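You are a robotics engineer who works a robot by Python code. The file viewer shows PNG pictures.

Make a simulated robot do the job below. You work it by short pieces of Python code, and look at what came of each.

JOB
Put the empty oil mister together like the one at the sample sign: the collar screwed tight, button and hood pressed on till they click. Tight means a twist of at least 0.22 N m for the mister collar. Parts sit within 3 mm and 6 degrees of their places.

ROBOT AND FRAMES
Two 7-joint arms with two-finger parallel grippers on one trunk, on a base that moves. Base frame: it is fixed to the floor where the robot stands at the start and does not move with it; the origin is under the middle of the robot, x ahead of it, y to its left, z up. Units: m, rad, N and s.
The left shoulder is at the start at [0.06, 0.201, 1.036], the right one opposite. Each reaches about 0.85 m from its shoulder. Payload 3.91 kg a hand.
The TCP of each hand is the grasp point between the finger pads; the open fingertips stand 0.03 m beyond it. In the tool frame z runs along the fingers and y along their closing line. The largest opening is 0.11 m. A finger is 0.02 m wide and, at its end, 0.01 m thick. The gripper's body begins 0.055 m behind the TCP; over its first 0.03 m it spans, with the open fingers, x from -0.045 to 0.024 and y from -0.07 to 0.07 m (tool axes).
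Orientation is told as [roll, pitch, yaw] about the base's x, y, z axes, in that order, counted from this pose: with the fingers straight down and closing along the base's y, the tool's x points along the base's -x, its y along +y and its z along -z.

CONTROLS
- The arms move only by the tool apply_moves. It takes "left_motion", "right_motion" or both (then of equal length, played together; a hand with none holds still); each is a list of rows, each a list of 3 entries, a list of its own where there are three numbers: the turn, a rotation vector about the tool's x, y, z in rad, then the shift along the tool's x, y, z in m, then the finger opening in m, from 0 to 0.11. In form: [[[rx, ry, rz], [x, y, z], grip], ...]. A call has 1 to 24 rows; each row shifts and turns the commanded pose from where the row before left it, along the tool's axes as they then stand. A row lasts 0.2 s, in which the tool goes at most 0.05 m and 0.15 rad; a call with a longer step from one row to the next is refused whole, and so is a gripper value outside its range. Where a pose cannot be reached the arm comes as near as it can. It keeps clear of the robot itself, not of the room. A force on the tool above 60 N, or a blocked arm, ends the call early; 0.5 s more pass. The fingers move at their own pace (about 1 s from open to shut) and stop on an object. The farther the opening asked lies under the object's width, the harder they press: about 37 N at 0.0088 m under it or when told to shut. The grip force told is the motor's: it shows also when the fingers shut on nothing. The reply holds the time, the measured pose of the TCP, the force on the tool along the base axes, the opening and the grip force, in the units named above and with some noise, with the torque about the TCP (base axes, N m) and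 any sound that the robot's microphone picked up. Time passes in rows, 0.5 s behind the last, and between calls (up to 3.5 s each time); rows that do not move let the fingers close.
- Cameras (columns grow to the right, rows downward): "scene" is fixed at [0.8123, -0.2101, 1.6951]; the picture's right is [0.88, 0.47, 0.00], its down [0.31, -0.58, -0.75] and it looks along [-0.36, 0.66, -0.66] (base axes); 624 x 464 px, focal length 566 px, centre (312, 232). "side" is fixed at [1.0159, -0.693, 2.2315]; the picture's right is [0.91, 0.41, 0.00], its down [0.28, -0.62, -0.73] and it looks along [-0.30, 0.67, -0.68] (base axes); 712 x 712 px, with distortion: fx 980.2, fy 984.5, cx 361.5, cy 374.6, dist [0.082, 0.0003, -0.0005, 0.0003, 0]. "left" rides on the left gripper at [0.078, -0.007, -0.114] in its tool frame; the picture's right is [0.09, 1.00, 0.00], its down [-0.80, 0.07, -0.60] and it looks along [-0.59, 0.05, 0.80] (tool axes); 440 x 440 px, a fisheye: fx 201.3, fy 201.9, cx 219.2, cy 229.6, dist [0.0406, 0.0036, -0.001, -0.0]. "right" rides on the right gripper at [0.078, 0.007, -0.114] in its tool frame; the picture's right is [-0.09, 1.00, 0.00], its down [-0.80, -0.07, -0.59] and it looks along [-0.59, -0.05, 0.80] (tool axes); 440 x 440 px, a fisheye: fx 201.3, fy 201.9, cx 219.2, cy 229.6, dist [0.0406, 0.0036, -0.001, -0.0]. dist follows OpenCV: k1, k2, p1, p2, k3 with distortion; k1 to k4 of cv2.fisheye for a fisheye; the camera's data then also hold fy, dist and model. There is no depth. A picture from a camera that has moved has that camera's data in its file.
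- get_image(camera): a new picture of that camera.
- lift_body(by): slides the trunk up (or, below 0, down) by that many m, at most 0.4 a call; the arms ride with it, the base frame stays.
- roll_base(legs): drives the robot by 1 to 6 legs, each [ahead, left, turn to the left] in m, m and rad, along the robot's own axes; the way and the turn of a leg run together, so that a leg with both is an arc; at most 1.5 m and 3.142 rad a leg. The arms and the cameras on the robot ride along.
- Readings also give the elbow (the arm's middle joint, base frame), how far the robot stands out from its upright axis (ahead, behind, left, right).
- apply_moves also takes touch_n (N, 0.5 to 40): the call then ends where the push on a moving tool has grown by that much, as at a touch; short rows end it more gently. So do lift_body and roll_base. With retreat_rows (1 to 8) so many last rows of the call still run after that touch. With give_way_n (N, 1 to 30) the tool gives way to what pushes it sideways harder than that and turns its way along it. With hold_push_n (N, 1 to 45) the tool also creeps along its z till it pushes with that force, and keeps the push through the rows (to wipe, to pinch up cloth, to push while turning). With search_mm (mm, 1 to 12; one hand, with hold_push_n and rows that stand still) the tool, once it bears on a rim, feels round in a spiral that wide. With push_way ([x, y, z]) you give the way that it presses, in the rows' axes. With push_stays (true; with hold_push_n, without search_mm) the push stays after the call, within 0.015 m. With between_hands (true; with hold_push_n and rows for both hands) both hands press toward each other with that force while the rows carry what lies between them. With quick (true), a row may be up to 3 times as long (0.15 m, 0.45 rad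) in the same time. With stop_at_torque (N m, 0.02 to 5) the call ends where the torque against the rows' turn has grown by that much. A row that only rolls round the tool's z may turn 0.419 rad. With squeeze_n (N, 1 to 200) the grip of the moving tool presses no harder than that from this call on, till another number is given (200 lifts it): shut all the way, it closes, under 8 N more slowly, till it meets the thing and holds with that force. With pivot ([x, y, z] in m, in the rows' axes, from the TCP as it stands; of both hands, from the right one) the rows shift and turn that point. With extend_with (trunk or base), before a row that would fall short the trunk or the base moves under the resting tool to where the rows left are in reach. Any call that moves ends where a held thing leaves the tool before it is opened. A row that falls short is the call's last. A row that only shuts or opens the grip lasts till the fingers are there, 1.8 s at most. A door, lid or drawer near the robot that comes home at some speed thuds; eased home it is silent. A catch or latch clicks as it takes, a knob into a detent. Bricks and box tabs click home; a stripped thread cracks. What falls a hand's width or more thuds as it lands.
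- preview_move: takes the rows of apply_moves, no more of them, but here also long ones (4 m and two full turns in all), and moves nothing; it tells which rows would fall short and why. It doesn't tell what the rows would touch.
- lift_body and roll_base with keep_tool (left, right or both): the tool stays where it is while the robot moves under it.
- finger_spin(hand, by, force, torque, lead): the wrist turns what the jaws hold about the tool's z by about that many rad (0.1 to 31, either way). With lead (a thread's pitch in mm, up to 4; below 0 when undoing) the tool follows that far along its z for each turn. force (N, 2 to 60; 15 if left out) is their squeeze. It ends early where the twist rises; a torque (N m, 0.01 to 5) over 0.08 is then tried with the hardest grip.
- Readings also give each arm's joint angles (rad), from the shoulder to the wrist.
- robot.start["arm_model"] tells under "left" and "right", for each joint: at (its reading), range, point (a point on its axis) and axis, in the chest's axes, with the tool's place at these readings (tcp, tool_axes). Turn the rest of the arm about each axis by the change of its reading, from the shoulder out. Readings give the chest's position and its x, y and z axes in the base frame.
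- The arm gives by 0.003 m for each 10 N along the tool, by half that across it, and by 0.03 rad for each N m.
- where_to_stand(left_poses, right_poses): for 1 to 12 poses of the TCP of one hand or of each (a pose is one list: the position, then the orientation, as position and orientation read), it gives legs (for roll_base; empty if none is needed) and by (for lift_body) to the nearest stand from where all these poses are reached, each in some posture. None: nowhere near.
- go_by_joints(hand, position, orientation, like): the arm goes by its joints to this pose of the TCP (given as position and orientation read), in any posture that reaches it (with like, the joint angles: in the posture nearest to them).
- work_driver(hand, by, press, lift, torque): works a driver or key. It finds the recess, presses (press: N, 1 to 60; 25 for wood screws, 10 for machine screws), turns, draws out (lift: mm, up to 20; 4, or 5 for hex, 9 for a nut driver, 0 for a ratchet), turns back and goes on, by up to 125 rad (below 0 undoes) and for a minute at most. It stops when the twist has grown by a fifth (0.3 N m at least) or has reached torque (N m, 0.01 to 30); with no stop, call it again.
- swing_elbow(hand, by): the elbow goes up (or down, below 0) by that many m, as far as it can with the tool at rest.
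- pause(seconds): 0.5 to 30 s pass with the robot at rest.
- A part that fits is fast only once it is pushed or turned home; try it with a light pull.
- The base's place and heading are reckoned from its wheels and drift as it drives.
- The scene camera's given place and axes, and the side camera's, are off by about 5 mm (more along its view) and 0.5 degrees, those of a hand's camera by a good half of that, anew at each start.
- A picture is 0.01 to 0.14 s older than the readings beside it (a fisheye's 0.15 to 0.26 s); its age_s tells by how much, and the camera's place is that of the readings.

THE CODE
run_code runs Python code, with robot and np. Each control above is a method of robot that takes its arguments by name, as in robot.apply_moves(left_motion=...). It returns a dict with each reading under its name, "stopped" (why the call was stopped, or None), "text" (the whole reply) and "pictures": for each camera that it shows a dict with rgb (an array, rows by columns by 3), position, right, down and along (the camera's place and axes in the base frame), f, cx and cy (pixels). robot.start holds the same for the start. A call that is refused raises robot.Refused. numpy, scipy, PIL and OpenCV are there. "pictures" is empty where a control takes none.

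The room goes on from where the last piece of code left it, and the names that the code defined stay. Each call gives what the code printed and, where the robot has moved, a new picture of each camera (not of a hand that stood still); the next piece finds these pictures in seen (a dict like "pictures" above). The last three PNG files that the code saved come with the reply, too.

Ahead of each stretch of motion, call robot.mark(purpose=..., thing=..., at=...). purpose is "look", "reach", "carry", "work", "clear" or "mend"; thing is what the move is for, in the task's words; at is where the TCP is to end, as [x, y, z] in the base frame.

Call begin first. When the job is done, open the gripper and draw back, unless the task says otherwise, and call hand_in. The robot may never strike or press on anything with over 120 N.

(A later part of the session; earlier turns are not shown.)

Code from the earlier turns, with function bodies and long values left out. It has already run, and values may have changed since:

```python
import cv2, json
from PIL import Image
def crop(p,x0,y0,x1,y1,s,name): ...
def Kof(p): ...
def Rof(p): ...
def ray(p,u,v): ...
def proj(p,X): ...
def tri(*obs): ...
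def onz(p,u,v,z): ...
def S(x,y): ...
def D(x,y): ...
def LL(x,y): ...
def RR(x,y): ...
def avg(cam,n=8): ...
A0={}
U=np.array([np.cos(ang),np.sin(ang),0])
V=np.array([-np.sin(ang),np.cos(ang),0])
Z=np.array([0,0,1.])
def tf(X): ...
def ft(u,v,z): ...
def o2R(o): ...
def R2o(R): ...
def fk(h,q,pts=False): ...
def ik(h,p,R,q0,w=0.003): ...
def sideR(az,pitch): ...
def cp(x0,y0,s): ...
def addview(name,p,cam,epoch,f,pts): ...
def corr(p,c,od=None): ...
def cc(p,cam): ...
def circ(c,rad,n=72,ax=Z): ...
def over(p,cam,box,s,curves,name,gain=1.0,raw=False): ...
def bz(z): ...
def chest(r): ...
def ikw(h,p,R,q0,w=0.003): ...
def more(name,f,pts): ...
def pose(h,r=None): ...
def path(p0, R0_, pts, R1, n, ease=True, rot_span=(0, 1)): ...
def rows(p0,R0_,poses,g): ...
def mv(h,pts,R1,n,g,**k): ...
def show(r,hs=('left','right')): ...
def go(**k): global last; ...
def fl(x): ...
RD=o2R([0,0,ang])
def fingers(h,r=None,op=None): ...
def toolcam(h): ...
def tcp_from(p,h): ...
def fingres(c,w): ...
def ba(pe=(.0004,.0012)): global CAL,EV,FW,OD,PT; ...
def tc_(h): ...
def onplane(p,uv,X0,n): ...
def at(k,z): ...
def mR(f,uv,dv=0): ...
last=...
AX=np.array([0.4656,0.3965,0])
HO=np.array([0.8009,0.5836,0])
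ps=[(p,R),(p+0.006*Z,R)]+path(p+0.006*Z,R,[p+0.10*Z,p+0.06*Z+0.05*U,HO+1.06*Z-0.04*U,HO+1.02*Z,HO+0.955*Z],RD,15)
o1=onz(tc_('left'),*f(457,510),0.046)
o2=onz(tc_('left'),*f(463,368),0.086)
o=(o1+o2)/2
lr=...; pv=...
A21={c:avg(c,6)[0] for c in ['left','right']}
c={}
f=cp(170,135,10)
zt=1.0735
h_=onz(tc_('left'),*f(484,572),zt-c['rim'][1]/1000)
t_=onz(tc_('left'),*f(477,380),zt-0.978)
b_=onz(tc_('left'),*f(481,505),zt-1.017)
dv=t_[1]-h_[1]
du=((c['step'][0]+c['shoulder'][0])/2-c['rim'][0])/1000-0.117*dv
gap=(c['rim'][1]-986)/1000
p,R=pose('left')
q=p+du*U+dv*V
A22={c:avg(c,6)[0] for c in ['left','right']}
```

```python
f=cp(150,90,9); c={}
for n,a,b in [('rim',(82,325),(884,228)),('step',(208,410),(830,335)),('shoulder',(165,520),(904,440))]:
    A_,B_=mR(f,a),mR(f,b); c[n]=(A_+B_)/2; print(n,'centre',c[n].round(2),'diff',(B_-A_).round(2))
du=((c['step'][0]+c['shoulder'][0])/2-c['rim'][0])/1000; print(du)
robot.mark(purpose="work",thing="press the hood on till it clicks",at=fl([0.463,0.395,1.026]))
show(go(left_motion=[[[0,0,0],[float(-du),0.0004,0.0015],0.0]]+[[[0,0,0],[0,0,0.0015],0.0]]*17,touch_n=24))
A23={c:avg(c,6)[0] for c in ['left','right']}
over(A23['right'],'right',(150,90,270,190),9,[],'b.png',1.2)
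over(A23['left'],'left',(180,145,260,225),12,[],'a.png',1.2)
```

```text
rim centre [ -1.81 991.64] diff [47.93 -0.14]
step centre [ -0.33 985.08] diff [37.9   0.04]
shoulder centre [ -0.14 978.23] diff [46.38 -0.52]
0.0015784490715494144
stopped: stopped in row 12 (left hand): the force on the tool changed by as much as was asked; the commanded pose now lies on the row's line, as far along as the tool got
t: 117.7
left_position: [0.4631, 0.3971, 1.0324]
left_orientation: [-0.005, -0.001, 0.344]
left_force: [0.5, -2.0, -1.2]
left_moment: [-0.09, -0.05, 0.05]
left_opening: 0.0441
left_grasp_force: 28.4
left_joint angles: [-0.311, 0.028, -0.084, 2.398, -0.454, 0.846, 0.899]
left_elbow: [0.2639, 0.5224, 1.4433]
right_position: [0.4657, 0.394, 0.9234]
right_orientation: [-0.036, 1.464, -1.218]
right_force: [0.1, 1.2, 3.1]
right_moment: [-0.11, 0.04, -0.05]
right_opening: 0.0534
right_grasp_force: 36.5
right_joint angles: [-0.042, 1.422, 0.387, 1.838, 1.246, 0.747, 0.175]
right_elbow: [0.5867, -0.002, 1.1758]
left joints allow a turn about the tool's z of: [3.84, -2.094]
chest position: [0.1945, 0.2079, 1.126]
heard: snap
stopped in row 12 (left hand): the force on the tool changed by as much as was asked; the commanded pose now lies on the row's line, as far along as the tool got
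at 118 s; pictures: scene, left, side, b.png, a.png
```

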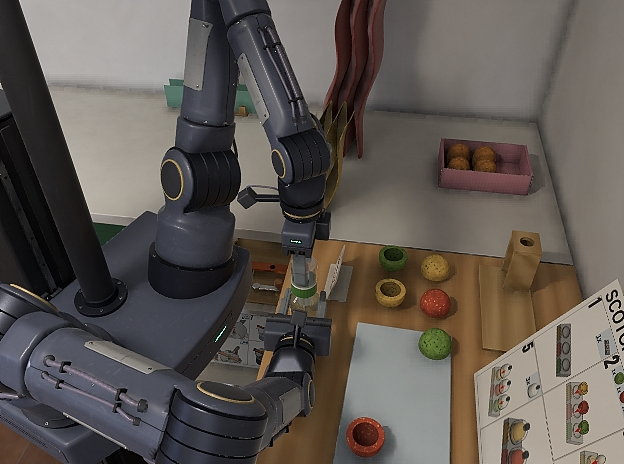

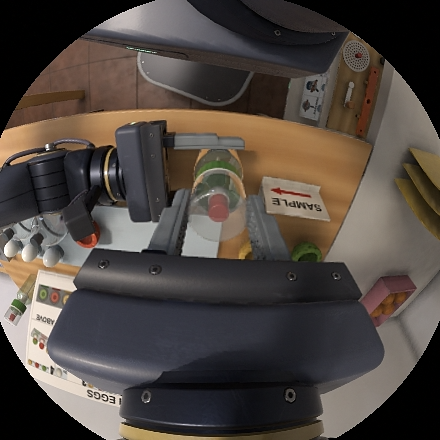

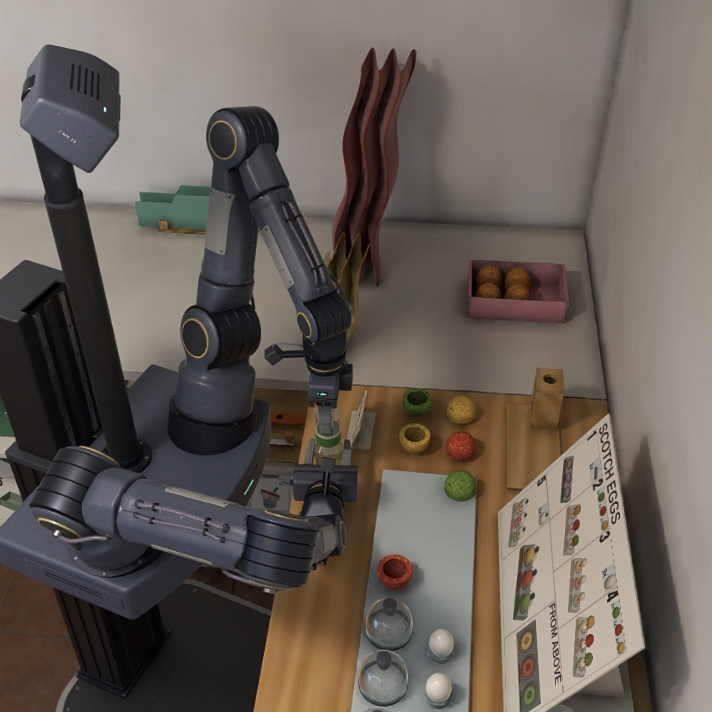

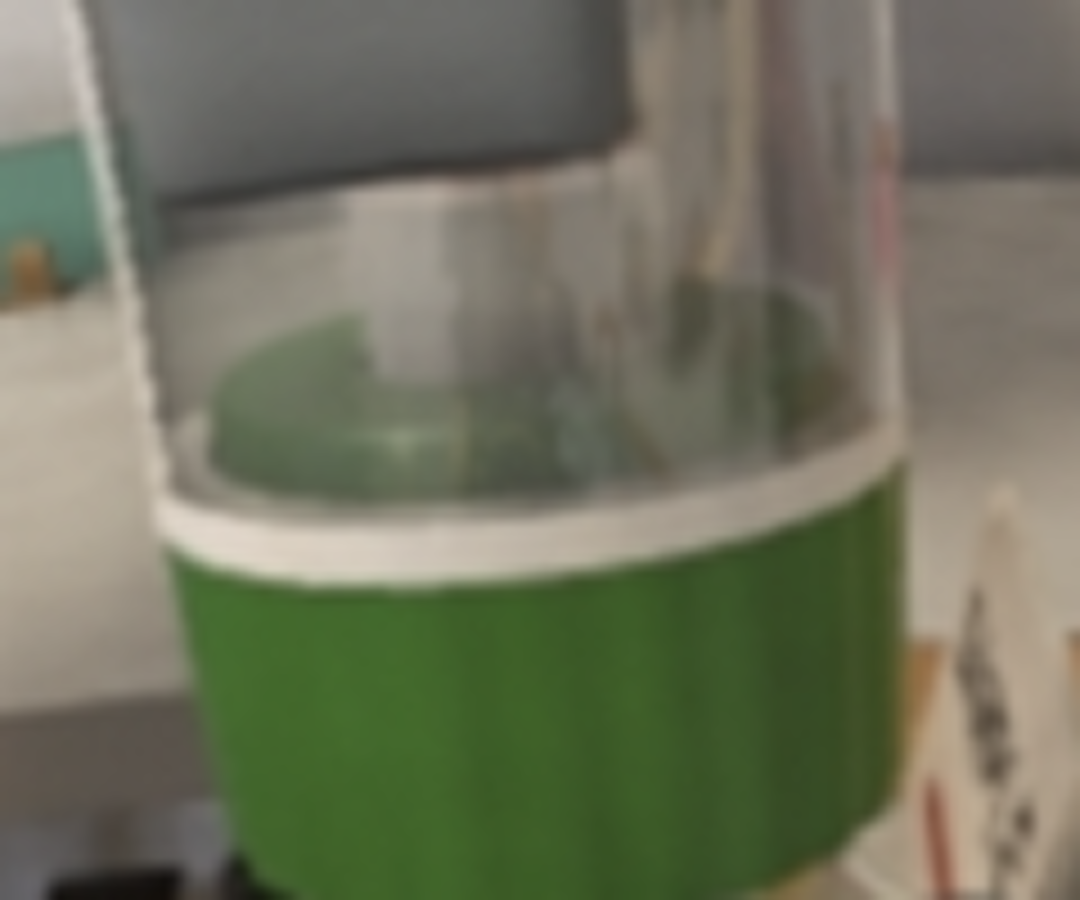

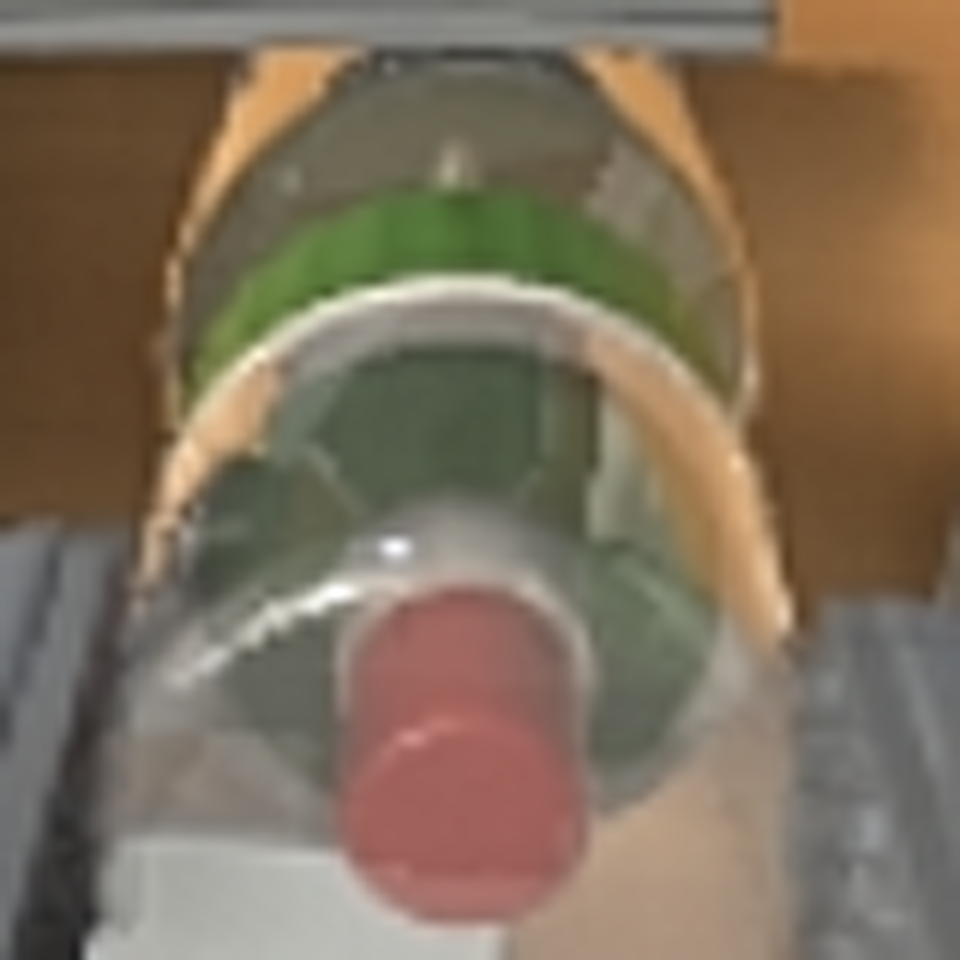

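```python
robot.mark(purpose="work",thing="try the hood with a light pull",at=fl([0.463,0.397,1.033]))
show(go(left_motion=[[[0,0,0],[0,0,-0.001],0.0]]+[[[0,0,0],[0,0,0],0.0]]*3))
A24={c:avg(c,6)[0] for c in ['right']}
over(A24['right'],'right',(150,90,270,190),9,[],'b.png',1.2)
```

```text
stopped: None
t: 118.5
left_position: [0.4633, 0.3973, 1.0325]
left_orientation: [-0.003, -0.001, 0.344]
left_force: [-0.2, -1.2, -5.7]
left_mean force: [0.43, -0.68, -5.17]
left_moment: [-0.05, -0.09, 0.0]
left_opening: 0.0441
left_grasp_force: 29.2
left_joint angles: [-0.312, 0.03, -0.084, 2.398, -0.456, 0.848, 0.901]
left_elbow: [0.2639, 0.5224, 1.4433]
right_position: [0.4659, 0.3943, 0.9235]
right_orientation: [-0.033, 1.466, -1.217]
right_force: [-0.1, 0.4, 2.4]
right_mean force: [-0.42, 0.88, 2.93]
right_moment: [-0.02, 0.03, -0.06]
right_opening: 0.0534
right_grasp_force: 36.4
right_joint angles: [-0.04, 1.422, 0.387, 1.838, 1.246, 0.749, 0.173]
right_elbow: [0.5867, -0.002, 1.1758]
left joints allow a turn about the tool's z of: [3.84, -2.094]
chest position: [0.1948, 0.2082, 1.1262]
at 119 s; pictures: scene, side, b.png
```

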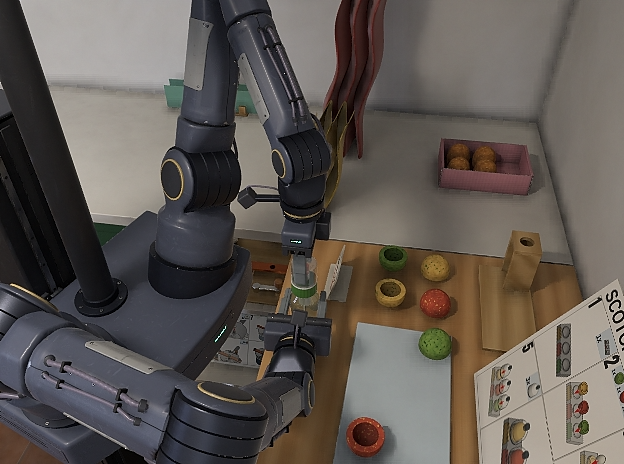

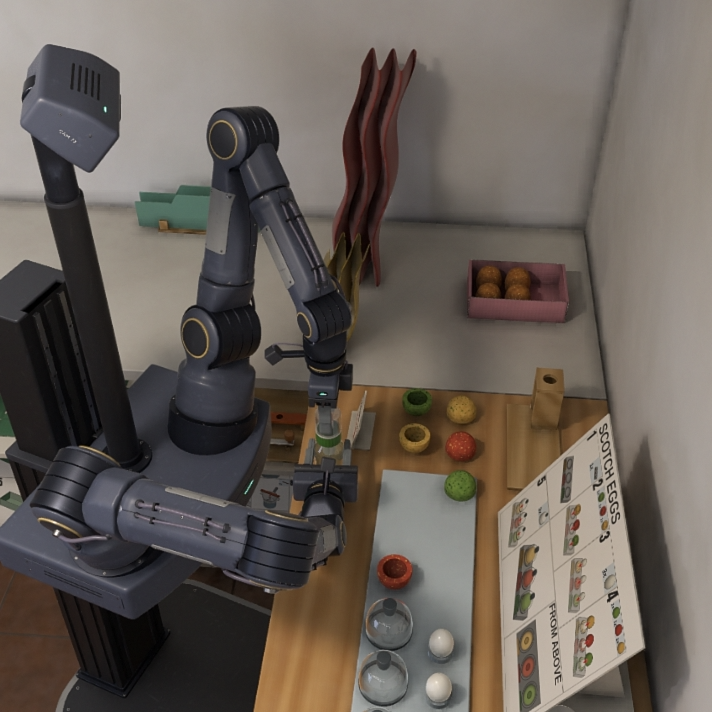

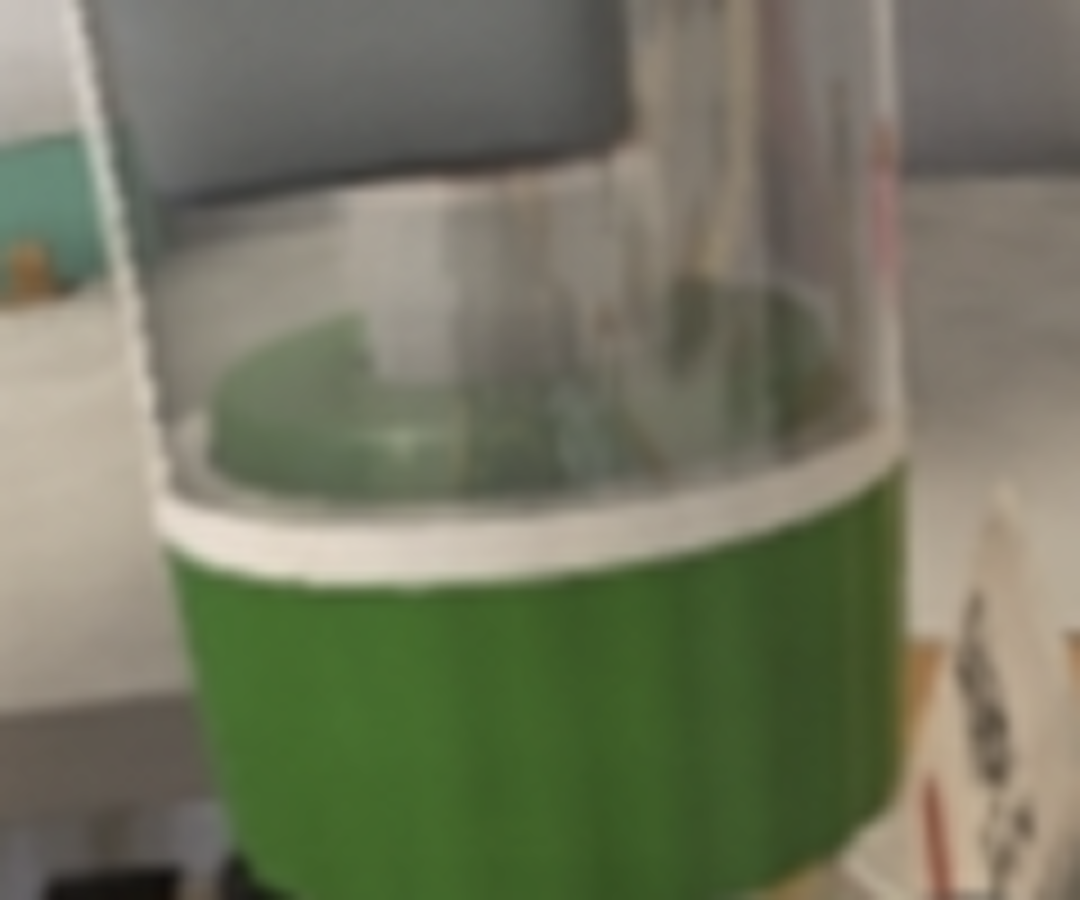

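```python
pL,RL=pose('left'); pR,RRt=pose('right')
endL=pL+0.14*Z+0.04*U+0.01*V; endR=pR-0.12*RRt[:,2]+0.04*Z
robot.mark(purpose="clear",thing="the assembled oil mister",at=fl(endL))
go(left_motion=[[[0,0,0],[0,0,0],0.07]])
pl=path(pL,RL,[pL+0.10*Z,endL],RL,8); pl+=[pl[-1]]*4
pr=[(pR,RRt)]*5+path(pR,RRt,[pR-0.08*RRt[:,2],endR],RRt,7)
lr=rows(pL,RL,pl,0.075); rr=rows(pR,RRt,pr,0.078)
pv=robot.preview_move(left_motion=lr,right_motion=rr)['text']; print(pv,last['left_opening'])
if 'every row' in pv and last['left_opening']>0.06:
    show(go(left_motion=lr,right_motion=rr))
A25={c:avg(c,6)[0] for c in ['right','scene','side','left']}
over(A25['right'],'right',(150,90,290,265),6,[],'b.png',1.2)
a=cv2.resize(A0['scene']['rgb'][215:464,270:624].astype(np.uint8),None,fx=2,fy=2,interpolation=cv2.INTER_CUBIC); b=cv2.resize(A25['scene']['rgb'][215:464,270:624].astype(np.uint8),None,fx=2,fy=2,interpolation=cv2.INTER_CUBIC)
Image.fromarray(np.hstack([a,b])).save('a.png')
```

```text
every row is in reach 0.0703
stopped: None
t: 124.0
left_position: [0.5, 0.4183, 1.1723]
left_orientation: [0.003, 0.006, 0.337]
left_force: [-0.6, -0.4, -1.0]
left_moment: [-0.02, 0.01, 0.01]
left_opening: 0.0752
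left_grasp_force: 0.0
left_joint angles: [-0.342, -0.119, -0.037, 2.0, -0.344, 1.386, 0.731]
left_elbow: [0.2146, 0.5357, 1.4357]
right_position: [0.5121, 0.2838, 0.9754]
right_orientation: [-0.02, 1.465, -1.202]
right_force: [0.4, 0.3, 0.0]
right_moment: [-0.06, -0.02, 0.02]
right_opening: 0.0787
right_grasp_force: 0.1
right_joint angles: [0.099, 1.112, 0.257, 1.93, 1.031, 0.991, 0.379]
right_elbow: [0.5544, -0.0751, 1.2546]
left joints allow a turn about the tool's z of: [3.665, -2.269]
right joints allow a turn about the tool's z of: [2.793, -5.061]
chest position: [0.1947, 0.2078, 1.1262]
at 124 s; pictures: scene, right, left, side, b.png, a.png
```

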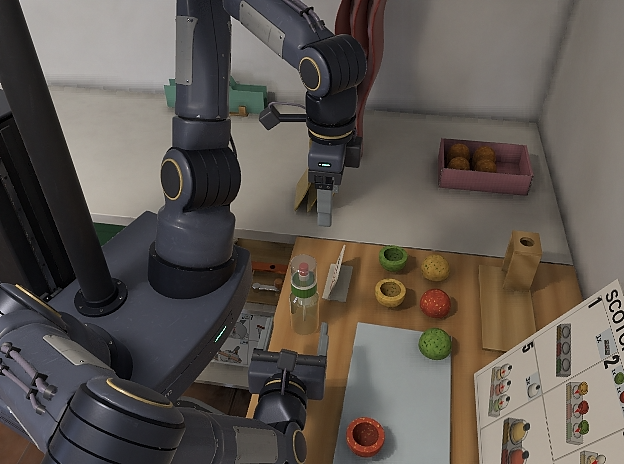

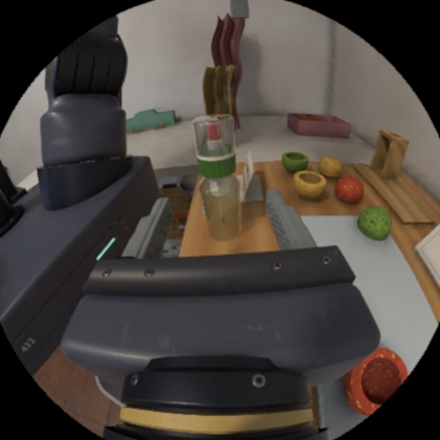

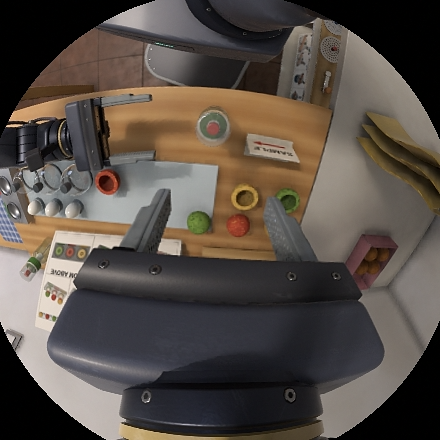

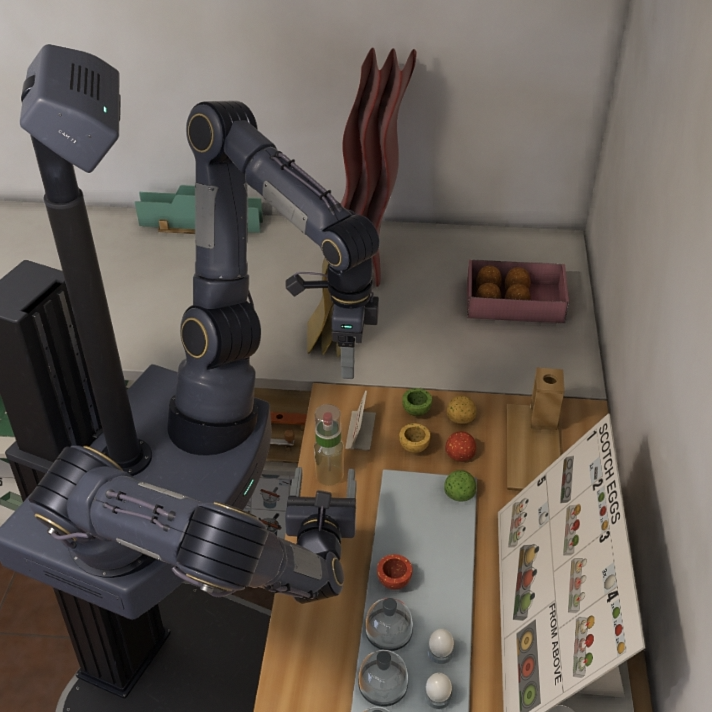

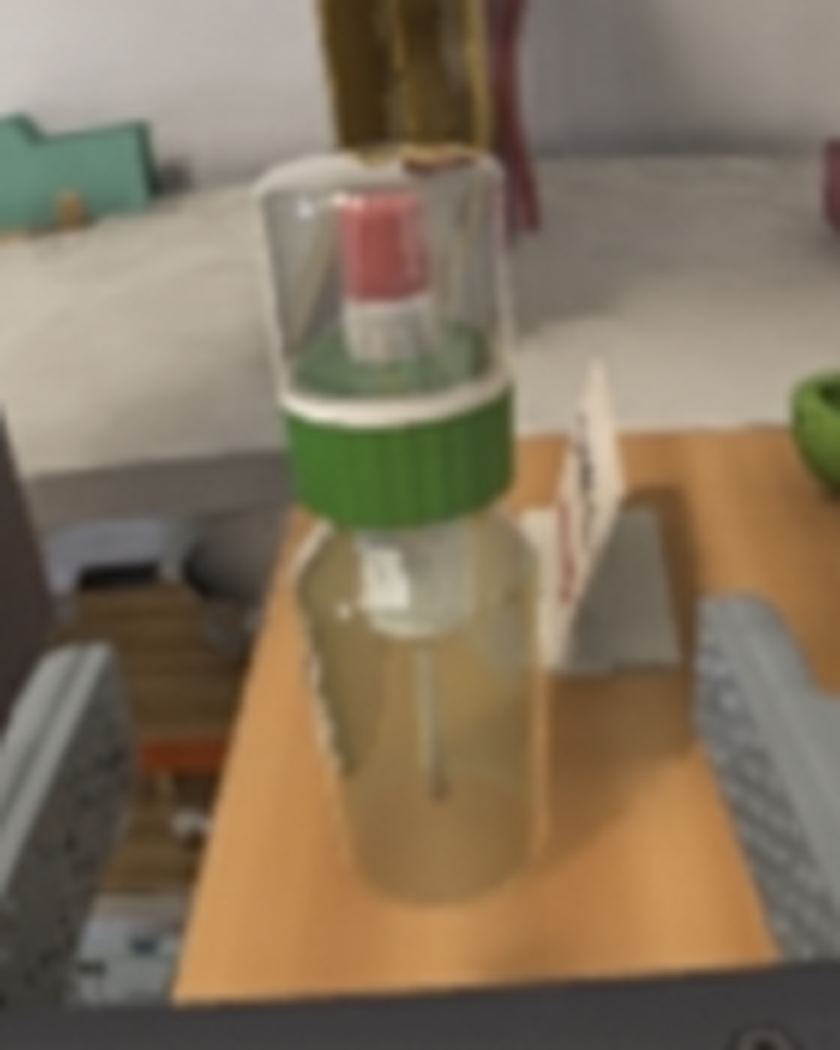

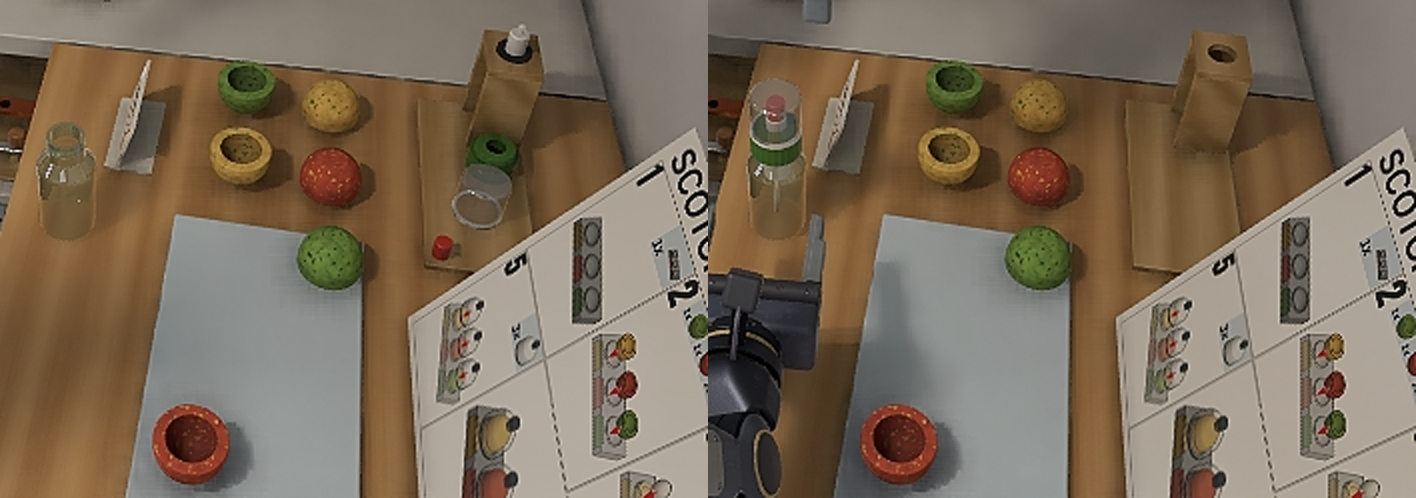

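Request:
hand_in()

```text
Handed in.
```

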